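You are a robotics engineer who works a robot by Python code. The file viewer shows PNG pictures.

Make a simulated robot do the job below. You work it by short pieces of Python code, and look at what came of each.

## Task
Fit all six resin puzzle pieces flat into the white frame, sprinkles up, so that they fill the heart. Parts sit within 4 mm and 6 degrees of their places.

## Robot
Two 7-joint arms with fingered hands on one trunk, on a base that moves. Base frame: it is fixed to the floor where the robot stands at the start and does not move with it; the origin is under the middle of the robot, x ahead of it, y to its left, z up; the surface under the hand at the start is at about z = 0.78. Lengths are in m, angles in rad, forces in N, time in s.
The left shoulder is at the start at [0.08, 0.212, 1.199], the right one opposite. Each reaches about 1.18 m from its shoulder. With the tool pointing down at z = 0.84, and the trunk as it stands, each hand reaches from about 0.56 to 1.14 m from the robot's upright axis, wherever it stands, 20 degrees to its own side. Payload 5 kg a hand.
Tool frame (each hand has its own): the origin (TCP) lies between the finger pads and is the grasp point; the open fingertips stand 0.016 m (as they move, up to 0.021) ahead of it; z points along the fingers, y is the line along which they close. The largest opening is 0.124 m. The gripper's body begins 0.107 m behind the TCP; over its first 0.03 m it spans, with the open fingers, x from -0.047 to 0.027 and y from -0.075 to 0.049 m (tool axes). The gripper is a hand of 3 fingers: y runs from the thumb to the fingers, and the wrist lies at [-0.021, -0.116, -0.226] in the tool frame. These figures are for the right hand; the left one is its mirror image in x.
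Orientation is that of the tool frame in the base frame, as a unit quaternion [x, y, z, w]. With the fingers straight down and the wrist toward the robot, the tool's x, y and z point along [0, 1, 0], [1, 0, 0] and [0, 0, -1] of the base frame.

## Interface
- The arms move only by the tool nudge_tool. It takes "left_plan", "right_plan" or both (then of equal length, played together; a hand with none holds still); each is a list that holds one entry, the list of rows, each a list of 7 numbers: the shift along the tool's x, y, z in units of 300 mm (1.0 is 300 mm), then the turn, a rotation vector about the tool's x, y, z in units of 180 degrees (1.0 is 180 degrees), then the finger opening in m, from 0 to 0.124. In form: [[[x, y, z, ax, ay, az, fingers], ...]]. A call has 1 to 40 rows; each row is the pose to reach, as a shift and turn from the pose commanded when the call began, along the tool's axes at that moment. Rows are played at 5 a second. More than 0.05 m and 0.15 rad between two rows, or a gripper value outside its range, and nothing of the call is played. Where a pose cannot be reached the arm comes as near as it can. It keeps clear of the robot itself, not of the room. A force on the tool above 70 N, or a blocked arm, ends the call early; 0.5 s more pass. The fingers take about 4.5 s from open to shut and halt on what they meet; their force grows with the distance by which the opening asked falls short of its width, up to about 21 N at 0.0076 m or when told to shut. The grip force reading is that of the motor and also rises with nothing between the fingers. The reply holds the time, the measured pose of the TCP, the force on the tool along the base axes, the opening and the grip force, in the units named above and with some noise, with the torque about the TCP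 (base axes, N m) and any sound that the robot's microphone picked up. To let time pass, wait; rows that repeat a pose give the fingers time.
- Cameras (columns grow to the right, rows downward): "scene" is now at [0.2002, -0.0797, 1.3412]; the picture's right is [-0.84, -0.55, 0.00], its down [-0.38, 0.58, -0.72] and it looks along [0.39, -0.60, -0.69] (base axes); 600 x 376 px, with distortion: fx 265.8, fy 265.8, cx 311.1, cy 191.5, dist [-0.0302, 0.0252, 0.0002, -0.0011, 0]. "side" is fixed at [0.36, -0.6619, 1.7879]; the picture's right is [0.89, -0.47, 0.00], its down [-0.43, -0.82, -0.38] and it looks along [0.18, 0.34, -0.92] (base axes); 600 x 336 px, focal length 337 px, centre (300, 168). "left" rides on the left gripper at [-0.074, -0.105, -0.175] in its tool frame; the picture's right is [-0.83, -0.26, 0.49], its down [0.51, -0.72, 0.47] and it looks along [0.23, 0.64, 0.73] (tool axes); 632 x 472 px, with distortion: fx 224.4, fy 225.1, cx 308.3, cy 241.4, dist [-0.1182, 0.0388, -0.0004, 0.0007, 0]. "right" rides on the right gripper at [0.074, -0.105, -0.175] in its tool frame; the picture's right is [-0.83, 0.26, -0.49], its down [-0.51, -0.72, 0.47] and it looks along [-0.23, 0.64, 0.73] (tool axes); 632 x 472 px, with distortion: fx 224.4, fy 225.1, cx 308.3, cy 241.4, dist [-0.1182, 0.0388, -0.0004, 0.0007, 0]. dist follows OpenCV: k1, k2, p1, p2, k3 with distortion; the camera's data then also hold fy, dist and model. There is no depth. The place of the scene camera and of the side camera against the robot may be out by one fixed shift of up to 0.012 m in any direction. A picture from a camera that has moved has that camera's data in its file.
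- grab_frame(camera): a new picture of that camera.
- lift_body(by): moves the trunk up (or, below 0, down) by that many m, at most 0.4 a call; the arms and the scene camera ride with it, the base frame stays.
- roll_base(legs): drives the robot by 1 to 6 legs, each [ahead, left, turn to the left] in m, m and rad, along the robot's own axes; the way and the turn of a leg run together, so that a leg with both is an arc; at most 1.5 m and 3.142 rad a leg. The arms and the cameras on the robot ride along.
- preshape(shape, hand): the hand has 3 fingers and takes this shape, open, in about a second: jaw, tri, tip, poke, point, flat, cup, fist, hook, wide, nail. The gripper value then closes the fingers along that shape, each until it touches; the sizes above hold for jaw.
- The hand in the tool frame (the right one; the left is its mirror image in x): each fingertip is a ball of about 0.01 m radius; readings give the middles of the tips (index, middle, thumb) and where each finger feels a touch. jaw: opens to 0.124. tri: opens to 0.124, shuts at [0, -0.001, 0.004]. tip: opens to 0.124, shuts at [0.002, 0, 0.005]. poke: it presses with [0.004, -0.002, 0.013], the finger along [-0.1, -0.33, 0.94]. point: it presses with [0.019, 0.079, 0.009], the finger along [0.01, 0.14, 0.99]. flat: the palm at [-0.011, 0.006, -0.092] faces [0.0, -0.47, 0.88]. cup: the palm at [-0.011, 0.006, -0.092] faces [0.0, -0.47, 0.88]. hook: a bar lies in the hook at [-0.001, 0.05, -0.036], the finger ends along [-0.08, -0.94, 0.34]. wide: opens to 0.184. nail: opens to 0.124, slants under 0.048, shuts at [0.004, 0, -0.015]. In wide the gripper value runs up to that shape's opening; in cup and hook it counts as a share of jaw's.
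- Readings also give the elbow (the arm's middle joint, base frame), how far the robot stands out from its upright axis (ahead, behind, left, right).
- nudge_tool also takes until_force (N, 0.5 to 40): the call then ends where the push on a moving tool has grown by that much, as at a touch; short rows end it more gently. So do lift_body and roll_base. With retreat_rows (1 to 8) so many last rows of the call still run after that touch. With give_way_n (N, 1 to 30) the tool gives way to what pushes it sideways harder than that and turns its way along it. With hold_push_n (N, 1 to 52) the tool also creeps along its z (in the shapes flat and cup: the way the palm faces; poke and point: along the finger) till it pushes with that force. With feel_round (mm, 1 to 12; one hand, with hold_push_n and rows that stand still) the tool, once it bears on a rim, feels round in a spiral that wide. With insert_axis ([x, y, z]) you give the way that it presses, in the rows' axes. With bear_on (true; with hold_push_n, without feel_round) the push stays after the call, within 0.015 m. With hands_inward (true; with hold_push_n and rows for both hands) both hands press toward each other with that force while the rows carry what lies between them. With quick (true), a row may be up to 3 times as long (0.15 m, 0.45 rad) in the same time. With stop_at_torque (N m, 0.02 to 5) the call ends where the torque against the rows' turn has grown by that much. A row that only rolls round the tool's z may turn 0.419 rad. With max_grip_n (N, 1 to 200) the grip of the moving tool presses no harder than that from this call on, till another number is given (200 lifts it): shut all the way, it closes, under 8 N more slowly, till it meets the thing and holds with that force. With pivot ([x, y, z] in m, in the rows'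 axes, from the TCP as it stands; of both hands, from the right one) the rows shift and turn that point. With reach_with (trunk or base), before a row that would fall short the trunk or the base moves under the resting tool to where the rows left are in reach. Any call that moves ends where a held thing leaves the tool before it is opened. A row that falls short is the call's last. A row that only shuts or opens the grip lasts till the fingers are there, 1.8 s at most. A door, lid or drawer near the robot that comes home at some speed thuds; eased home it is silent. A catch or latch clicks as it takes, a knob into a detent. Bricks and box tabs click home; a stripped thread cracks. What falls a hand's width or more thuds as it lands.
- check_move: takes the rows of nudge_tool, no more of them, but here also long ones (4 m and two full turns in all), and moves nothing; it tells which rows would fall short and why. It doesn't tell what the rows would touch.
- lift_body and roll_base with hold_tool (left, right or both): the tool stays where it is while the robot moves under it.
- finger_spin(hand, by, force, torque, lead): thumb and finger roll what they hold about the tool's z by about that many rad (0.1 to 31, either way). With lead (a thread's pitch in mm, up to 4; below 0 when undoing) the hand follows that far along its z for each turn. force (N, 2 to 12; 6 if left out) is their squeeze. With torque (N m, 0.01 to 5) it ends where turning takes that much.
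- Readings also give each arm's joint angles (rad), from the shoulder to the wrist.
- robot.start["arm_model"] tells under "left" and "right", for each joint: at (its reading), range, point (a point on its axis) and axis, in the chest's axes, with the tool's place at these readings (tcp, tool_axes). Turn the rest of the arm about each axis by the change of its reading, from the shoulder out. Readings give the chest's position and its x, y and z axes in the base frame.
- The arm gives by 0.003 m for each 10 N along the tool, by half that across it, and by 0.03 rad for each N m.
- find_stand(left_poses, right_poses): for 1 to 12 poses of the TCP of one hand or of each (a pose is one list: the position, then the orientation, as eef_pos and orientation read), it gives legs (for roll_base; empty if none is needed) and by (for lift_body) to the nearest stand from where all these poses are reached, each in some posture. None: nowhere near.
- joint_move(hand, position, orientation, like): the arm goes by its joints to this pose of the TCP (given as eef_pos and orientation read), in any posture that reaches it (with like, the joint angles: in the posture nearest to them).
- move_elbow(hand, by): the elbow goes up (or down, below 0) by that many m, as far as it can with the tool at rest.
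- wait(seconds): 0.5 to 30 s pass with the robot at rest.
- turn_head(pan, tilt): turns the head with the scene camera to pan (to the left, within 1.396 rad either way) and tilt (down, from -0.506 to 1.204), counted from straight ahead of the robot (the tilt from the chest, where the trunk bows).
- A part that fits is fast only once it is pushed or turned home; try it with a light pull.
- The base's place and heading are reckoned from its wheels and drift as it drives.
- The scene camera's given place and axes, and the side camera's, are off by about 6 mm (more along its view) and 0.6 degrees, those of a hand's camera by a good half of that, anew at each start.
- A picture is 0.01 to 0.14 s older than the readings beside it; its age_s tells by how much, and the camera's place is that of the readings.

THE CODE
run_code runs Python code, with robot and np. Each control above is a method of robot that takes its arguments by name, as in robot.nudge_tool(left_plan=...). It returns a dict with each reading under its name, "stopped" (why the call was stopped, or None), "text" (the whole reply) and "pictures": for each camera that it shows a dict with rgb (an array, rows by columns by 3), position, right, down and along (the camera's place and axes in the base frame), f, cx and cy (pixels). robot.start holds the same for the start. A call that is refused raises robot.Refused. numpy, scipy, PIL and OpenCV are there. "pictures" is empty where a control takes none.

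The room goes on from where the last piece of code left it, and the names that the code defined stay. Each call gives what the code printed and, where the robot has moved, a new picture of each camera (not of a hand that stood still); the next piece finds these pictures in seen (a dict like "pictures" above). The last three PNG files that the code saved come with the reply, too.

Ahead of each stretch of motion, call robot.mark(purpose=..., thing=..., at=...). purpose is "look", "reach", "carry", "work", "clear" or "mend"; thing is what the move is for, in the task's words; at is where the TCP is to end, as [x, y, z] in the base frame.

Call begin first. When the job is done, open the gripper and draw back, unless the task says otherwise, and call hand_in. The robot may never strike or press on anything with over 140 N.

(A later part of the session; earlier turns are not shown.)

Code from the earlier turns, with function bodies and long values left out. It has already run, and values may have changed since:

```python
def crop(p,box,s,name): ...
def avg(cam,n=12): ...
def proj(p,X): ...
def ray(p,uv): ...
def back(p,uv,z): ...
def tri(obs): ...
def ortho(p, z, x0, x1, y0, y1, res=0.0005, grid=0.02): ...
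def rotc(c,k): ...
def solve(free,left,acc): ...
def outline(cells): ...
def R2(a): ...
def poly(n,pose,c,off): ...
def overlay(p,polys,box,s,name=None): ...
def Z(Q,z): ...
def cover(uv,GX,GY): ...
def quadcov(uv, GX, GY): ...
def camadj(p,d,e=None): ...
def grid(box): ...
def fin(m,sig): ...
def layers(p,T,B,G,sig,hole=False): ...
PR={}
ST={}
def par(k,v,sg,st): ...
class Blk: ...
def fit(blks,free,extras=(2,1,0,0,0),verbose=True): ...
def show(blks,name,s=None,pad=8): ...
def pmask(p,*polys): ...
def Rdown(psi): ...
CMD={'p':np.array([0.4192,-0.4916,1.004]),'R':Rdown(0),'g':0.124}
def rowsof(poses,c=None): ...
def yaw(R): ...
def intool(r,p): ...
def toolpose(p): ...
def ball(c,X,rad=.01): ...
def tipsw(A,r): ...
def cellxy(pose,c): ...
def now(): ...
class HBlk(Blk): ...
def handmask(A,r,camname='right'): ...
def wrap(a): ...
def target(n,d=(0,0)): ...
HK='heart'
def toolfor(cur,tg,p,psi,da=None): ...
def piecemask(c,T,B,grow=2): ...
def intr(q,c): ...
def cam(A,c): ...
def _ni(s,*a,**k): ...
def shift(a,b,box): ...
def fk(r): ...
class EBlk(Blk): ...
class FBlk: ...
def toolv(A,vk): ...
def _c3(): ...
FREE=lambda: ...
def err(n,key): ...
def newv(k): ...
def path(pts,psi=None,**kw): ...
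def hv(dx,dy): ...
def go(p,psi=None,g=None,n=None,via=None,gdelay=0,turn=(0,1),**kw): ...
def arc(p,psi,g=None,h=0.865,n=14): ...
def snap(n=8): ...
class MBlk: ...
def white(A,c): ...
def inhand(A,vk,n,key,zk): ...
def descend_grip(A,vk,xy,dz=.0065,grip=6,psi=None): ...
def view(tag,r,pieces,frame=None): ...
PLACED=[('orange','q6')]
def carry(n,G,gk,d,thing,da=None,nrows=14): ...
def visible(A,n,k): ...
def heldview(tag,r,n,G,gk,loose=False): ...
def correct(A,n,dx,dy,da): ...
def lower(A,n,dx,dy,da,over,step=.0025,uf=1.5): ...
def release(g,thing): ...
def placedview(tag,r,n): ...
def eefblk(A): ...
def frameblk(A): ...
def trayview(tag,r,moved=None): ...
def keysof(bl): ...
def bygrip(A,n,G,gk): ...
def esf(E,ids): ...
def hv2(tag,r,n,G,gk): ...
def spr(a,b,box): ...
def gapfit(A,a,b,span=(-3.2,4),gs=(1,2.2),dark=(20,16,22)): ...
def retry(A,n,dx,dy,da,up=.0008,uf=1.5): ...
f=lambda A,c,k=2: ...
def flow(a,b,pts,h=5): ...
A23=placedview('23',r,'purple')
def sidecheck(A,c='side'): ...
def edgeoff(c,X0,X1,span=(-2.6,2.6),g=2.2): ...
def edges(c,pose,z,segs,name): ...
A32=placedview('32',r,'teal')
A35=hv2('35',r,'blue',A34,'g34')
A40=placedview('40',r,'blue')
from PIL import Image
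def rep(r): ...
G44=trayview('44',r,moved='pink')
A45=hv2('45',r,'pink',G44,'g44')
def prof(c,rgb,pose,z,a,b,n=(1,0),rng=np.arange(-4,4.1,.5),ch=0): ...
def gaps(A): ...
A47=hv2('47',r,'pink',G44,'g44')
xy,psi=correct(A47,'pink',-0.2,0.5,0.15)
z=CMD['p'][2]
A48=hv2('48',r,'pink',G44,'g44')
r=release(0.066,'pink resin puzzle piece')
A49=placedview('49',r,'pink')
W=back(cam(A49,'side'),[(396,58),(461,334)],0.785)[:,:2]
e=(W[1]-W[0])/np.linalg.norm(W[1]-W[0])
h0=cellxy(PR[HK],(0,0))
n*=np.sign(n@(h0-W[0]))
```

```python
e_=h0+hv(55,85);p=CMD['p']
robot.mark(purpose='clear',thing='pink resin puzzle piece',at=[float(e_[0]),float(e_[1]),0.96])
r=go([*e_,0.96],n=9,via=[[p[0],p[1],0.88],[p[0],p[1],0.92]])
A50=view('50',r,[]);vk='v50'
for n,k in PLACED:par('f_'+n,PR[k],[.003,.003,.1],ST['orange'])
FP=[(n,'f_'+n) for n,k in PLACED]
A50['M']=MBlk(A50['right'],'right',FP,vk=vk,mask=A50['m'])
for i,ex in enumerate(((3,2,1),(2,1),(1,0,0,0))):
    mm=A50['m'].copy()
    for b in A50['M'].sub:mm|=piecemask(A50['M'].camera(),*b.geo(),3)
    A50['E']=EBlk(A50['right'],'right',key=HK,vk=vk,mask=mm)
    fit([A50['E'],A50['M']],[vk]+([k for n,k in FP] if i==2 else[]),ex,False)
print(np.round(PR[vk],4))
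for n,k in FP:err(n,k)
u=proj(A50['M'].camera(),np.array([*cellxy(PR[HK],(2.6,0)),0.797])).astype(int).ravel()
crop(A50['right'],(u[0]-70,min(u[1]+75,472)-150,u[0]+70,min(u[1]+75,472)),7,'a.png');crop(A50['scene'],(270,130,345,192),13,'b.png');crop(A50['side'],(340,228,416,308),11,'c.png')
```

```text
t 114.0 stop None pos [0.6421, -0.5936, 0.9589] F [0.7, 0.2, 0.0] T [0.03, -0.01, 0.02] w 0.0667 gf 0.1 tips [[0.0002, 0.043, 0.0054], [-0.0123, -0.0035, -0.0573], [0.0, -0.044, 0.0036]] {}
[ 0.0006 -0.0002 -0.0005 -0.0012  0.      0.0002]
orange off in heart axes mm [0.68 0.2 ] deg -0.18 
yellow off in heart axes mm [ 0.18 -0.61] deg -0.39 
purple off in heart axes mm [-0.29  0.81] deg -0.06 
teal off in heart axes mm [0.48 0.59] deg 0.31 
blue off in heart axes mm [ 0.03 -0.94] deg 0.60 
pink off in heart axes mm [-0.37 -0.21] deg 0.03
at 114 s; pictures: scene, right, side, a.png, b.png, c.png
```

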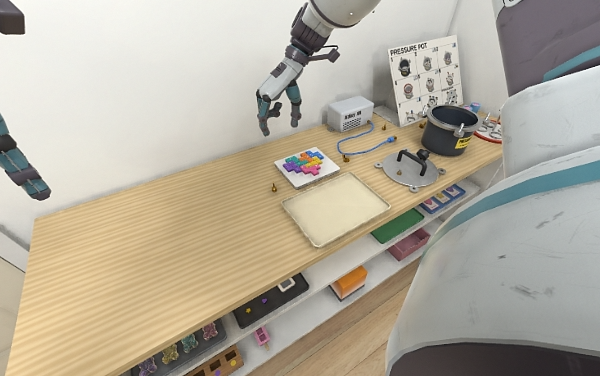

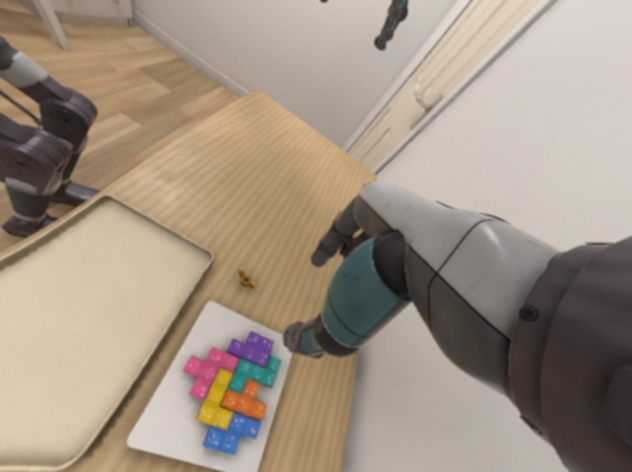

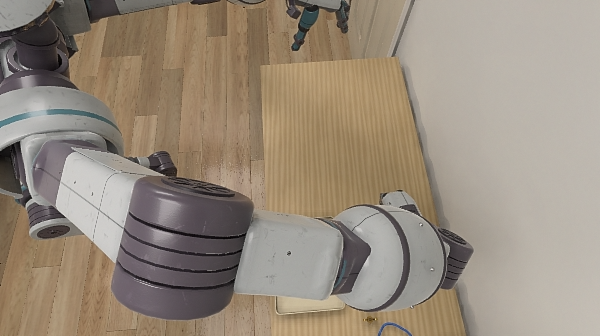

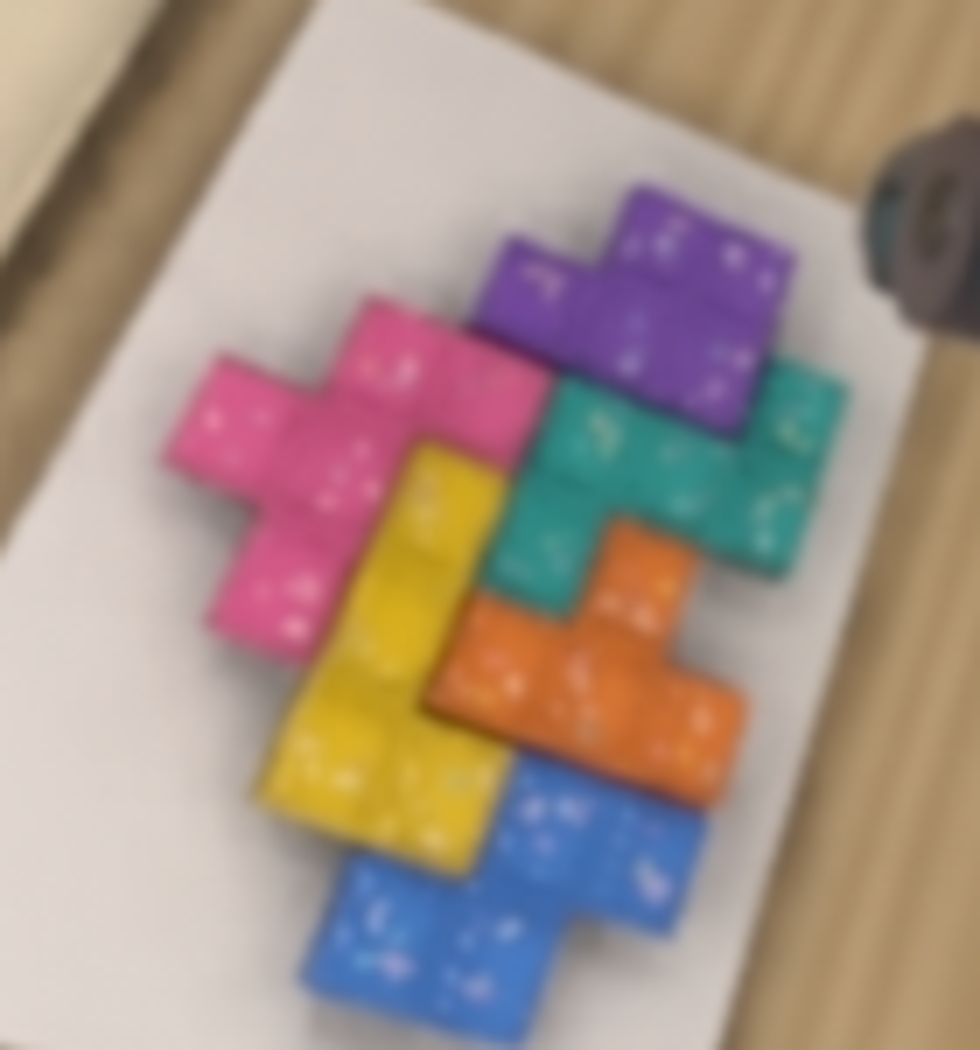

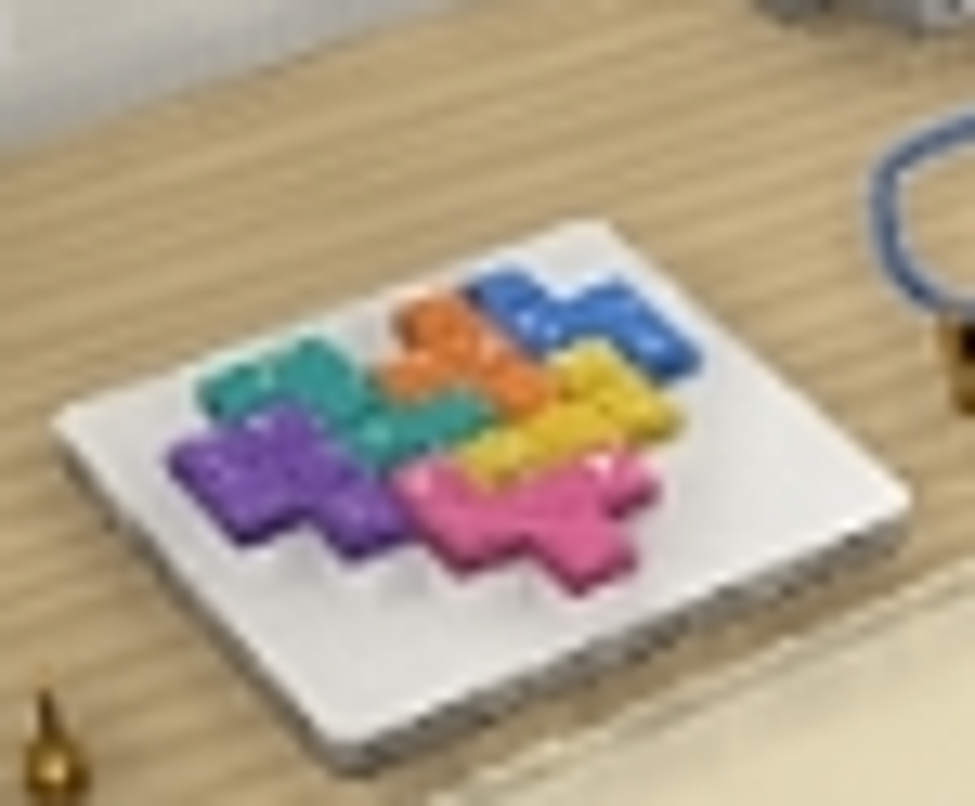

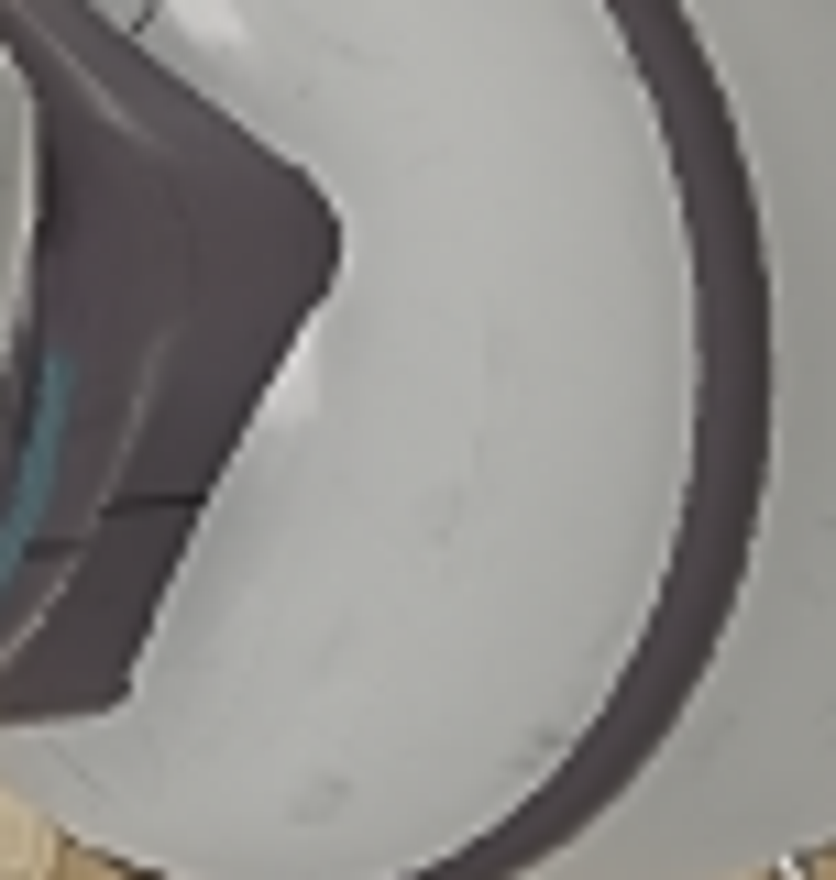

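```python
for n,k in FP:par('z_'+n,[*PR[k],PR['zq'][0],0,0],[.01,.01,.2,.01,.15,.15],[1e-4,1e-4,2e-3,1e-4,3e-3,3e-3])
ZP=[(n,'z_'+n) for n,k in FP]
m1=MBlk(A50['right'],'right',ZP,vk='v50',mask=A50['m']);m2=MBlk(A50['scene'],'scene',ZP)
fit([m1,m2],[k for n,k in ZP],(1,0,0,0),False)
for n,k in ZP:err(n,k)
a=np.hstack([robot.start['pictures']['scene']['rgb'],A50['scene']['rgb']]);Image.fromarray(a).resize((1800,564),Image.LANCZOS).save('a.png')
```

```text
orange off in heart axes mm [0.2  0.15] deg -0.21 top over frame mm 7.6 tilt deg [1.5 0.2]
yellow off in heart axes mm [-0.3  -0.68] deg -0.33 top over frame mm 8.0 tilt deg [1.8 0.4]
purple off in heart axes mm [-0.78  0.56] deg -0.20 top over frame mm 7.3 tilt deg [-0.5 -0.8]
teal off in heart axes mm [0.19 0.47] deg -0.04 top over frame mm 7.3 tilt deg [-1.6  1.4]
blue off in heart axes mm [-0.53 -0.73] deg 0.11 top over frame mm 8.8 tilt deg [2.4 3. ]
pink off in heart axes mm [-0.72 -0.37] deg -0.04 top over frame mm 8.0 tilt deg [ 1.7 -0.6]
at 114 s; pictures: a.png
```

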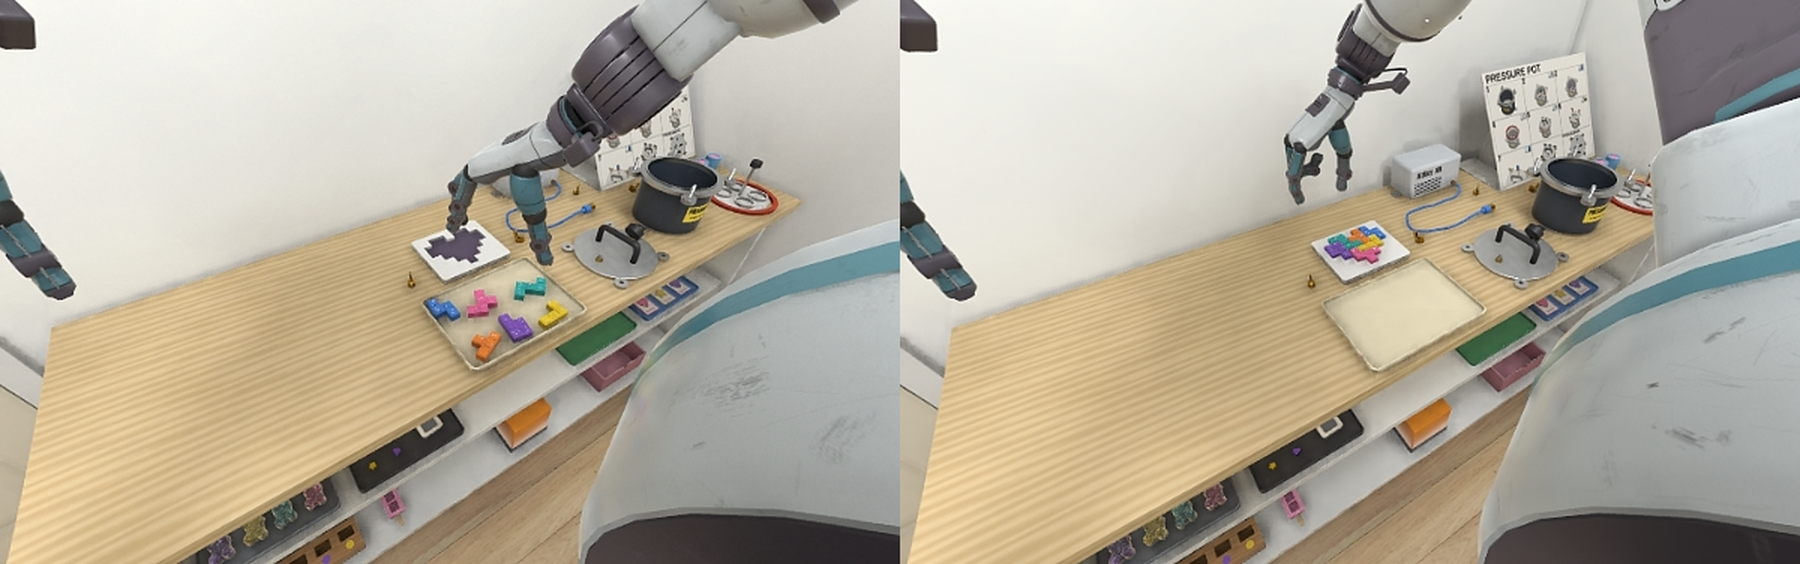

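```python
for n,k in FP:par('z_'+n,[*PR[k],PR['zq'][0],0,0],[.01,.01,.2,.01,.15,.15],[1e-4,1e-4,2e-3,1e-4,3e-3,3e-3])
Z5=[z for z in ZP if z[0]!='pink']
ms=[MBlk(A50['right'],'right',ZP,vk='v50',mask=A50['m']),MBlk(A49['right'],'right',ZP,vk='v49',mask=A49['m']),MBlk(A40['right'],'right',Z5,vk='v40',mask=A40['m']),MBlk(A45['right'],'right',Z5,vk='v45',mask=A45['m'],only=['blue'])]
fit(ms,[k for n,k in ZP],(1,0,0,0),False)
for n,k in ZP:err(n,k)
vs=newv('vs50');mm=np.zeros(A50['scene']['rgb'].shape[:2],bool);m2=MBlk(A50['scene'],'scene',ZP,vk=vs)
for b in m2.sub:mm|=piecemask(m2.camera(),*b.geo(),2)
E=EBlk(A50['scene'],'scene',key=HK,vk=vs,mask=mm)
fit(ms+[m2,E],[vs]+[k for n,k in ZP],(1,0,0,0),False);print('with scene',np.round(PR[vs],4))
for n,k in ZP:err(n,k)
crop(f(A45,'right',1.2),(290,330,380,410),11,'a.png');crop(f(A40,'right',1.2),(255,200,375,360),6,'b.png')
```

```text
orange off in heart axes mm [-0.   0.1] deg -0.29 top over frame mm 8.7 tilt deg [0.3 2.4]
yellow off in heart axes mm [ 0.11 -0.  ] deg -0.42 top over frame mm 6.8 tilt deg [-0.9  1.1]
purple off in heart axes mm [-0.68  0.78] deg 0.05 top over frame mm 7.0 tilt deg [-2.  -1.2]
teal off in heart axes mm [-0.07  0.16] deg -0.14 top over frame mm 8.2 tilt deg [-0.3  2. ]
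blue off in heart axes mm [-0.22 -0.92] deg 0.39 top over frame mm 7.2 tilt deg [0.4 0.2]
pink off in heart axes mm [-0.33 -0.29] deg 0.16 top over frame mm 6.9 tilt deg [-0.2  0.5]
with scene [ 0.0001 -0.      0.0001  0.      0.0001  0.0002]
orange off in heart axes mm [-0.09  0.09] deg -0.38 top over frame mm 9.0 tilt deg [0.  2.6]
yellow off in heart axes mm [-0.19 -0.09] deg -0.02 top over frame mm 8.0 tilt deg [-0.   1.8]
purple off in heart axes mm [-0.87  0.66] deg 0.17 top over frame mm 7.6 tilt deg [-2.3 -0.8]
teal off in heart axes mm [0.01 0.16] deg -0.08 top over frame mm 8.0 tilt deg [-0.2  1.9]
blue off in heart axes mm [-0.27 -0.9 ] deg 0.40 top over frame mm 7.5 tilt deg [0.7 0.7]
pink off in heart axes mm [-0.72 -0.27] deg -0.09 top over frame mm 7.5 tilt deg [-0.7 -2.6]
at 114 s; pictures: a.png, b.png
```

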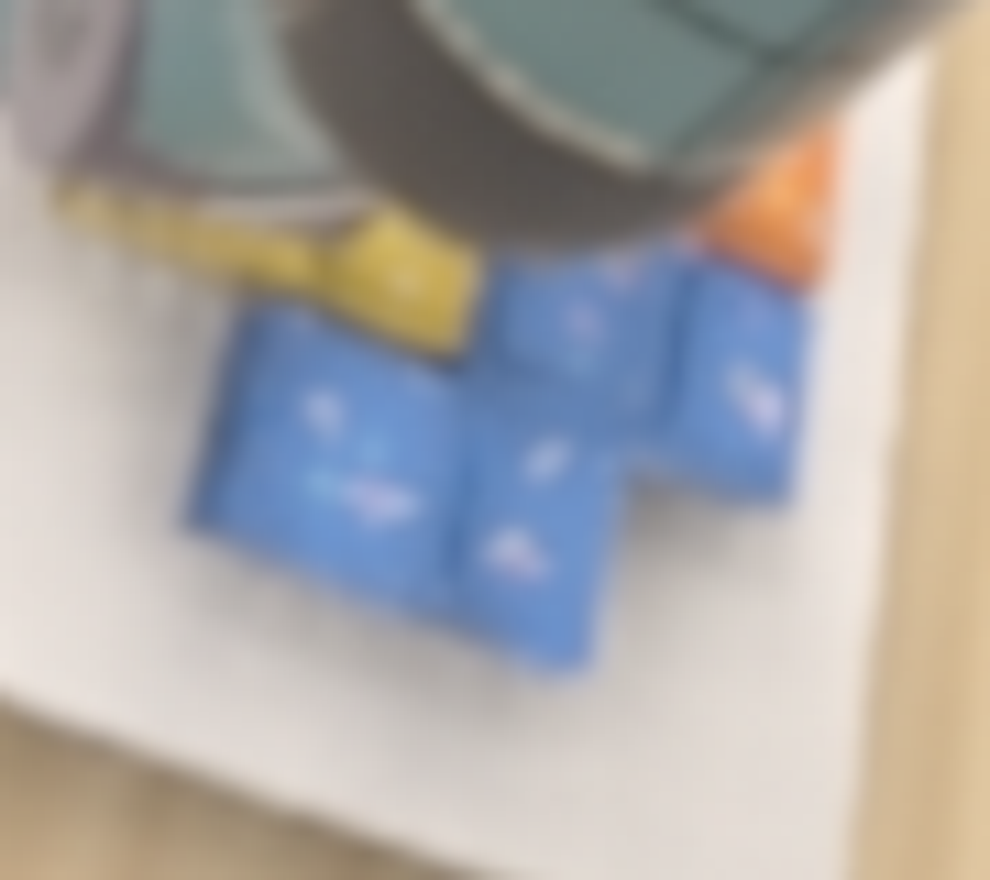

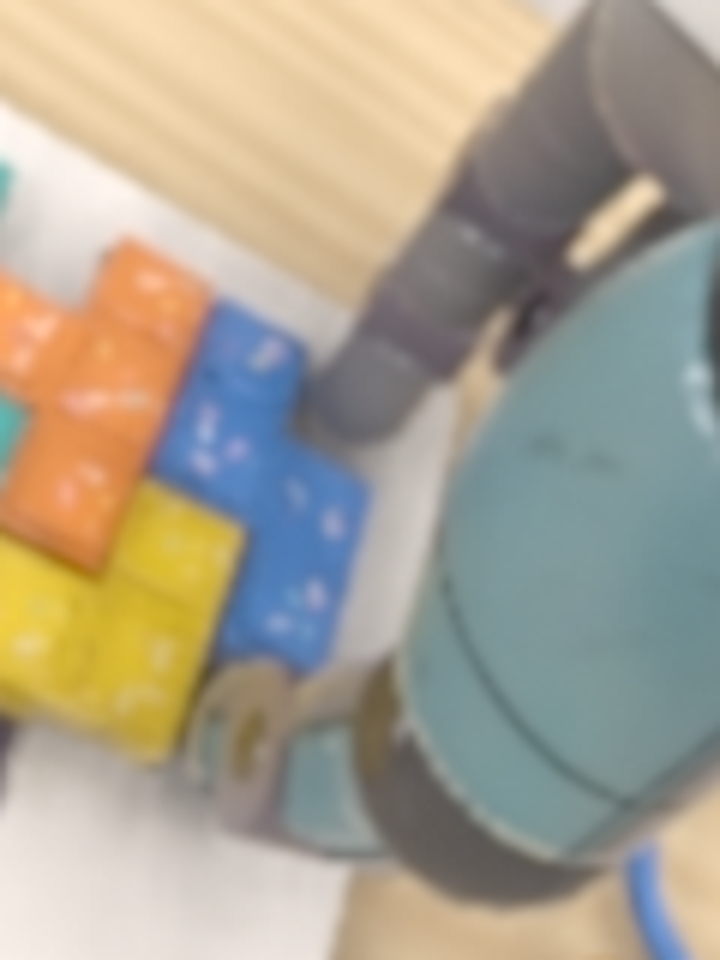

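```python
from scipy.ndimage import map_coordinates,gaussian_filter
def vcam(A):return MBlk(A['right'],'right',FP,vk=A['vk'],mask=A['m']).camera()
VV={}
for nm,A in(('50',A50),('40',A40),('49',A49),('35',A35),('32',A32),('23',A23)):
    I=A['right']['rgbf']@[.3,.59,.11];VV[nm]=(vcam(A),gaussian_filter(I,.5)-gaussian_filter(I,2.0),A['m'])
g=np.linspace(-.33,.33,19);GX,GY=np.meshgrid(g,g)
def patch(nm,cell,z):
    c,I,m=VV[nm];P=PR[HK][:2]+(np.c_[GX.ravel()+cell[0],GY.ravel()+cell[1]]*.02)@R2(PR[HK][2]).T;u=proj(c,Z(P,z))
    if u.min()<1 or u[:,0].max()>630 or u[:,1].max()>470 or m[u[:,1].astype(int),u[:,0].astype(int)].mean()>.1:return None
    v=map_coordinates(I,[u[:,1],u[:,0]],order=3);v-=v.mean();return v/np.linalg.norm(v)
cells={'orange':[(4,0),(3,-1),(4,-1),(5,-1)],'yellow':[(2,0),(2,-1),(2,-2),(3,-2)],'blue':[(4,-2),(5,-2),(3,-3),(4,-3)],'teal':[(3,0),(3,1),(4,1),(5,1),(5,2)],'purple':[(2,2),(3,2),(4,2),(3,3),(4,3)],'pink':[(0,0),(1,0),(1,1),(1,-1),(2,1)]}
zs=np.arange(0,15,.25)
for n,cs in cells.items():
    o='49' if n=='pink' else '40';out=[]
    for c in cs:
        s=[]
        for z in zs:
            a=patch('50',c,PR['zf'][0]+z*1e-3);b=patch(o,c,PR['zf'][0]+z*1e-3);s.append(-1 if a is None or b is None else a@b)
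        if max(s)>-1:out.append('%s %.1f (%.2f)'%(c,zs[np.argmax(s)],max(s)))
    print(n,out)
```

```text
orange ['(4, 0) 11.0 (0.90)', '(3, -1) 10.5 (0.73)', '(4, -1) 11.0 (0.81)', '(5, -1) 10.5 (0.75)']
yellow ['(2, 0) 10.2 (0.78)', '(2, -1) 10.0 (0.72)', '(2, -2) 7.8 (0.52)', '(3, -2) 9.8 (0.67)']
blue ['(4, -2) 9.8 (0.89)', '(5, -2) 8.5 (0.93)', '(3, -3) 9.0 (0.71)', '(4, -3) 8.2 (0.75)']
teal ['(3, 0) 12.8 (0.71)', '(3, 1) 11.2 (0.76)', '(4, 1) 10.5 (0.82)', '(5, 1) 9.5 (0.83)', '(5, 2) 9.5 (0.86)']
purple ['(2, 2) 14.5 (0.54)', '(3, 2) 10.5 (0.79)', '(4, 2) 11.0 (0.65)', '(3, 3) 11.5 (0.65)', '(4, 3) 10.0 (0.59)']
pink ['(0, 0) 9.8 (0.43)', '(1, 0) 9.5 (0.61)', '(1, 1) 11.0 (0.51)']
at 114 s; pictures: none, as the robot has not moved
```

Request:
hand_in()

```text
Handed in.
```

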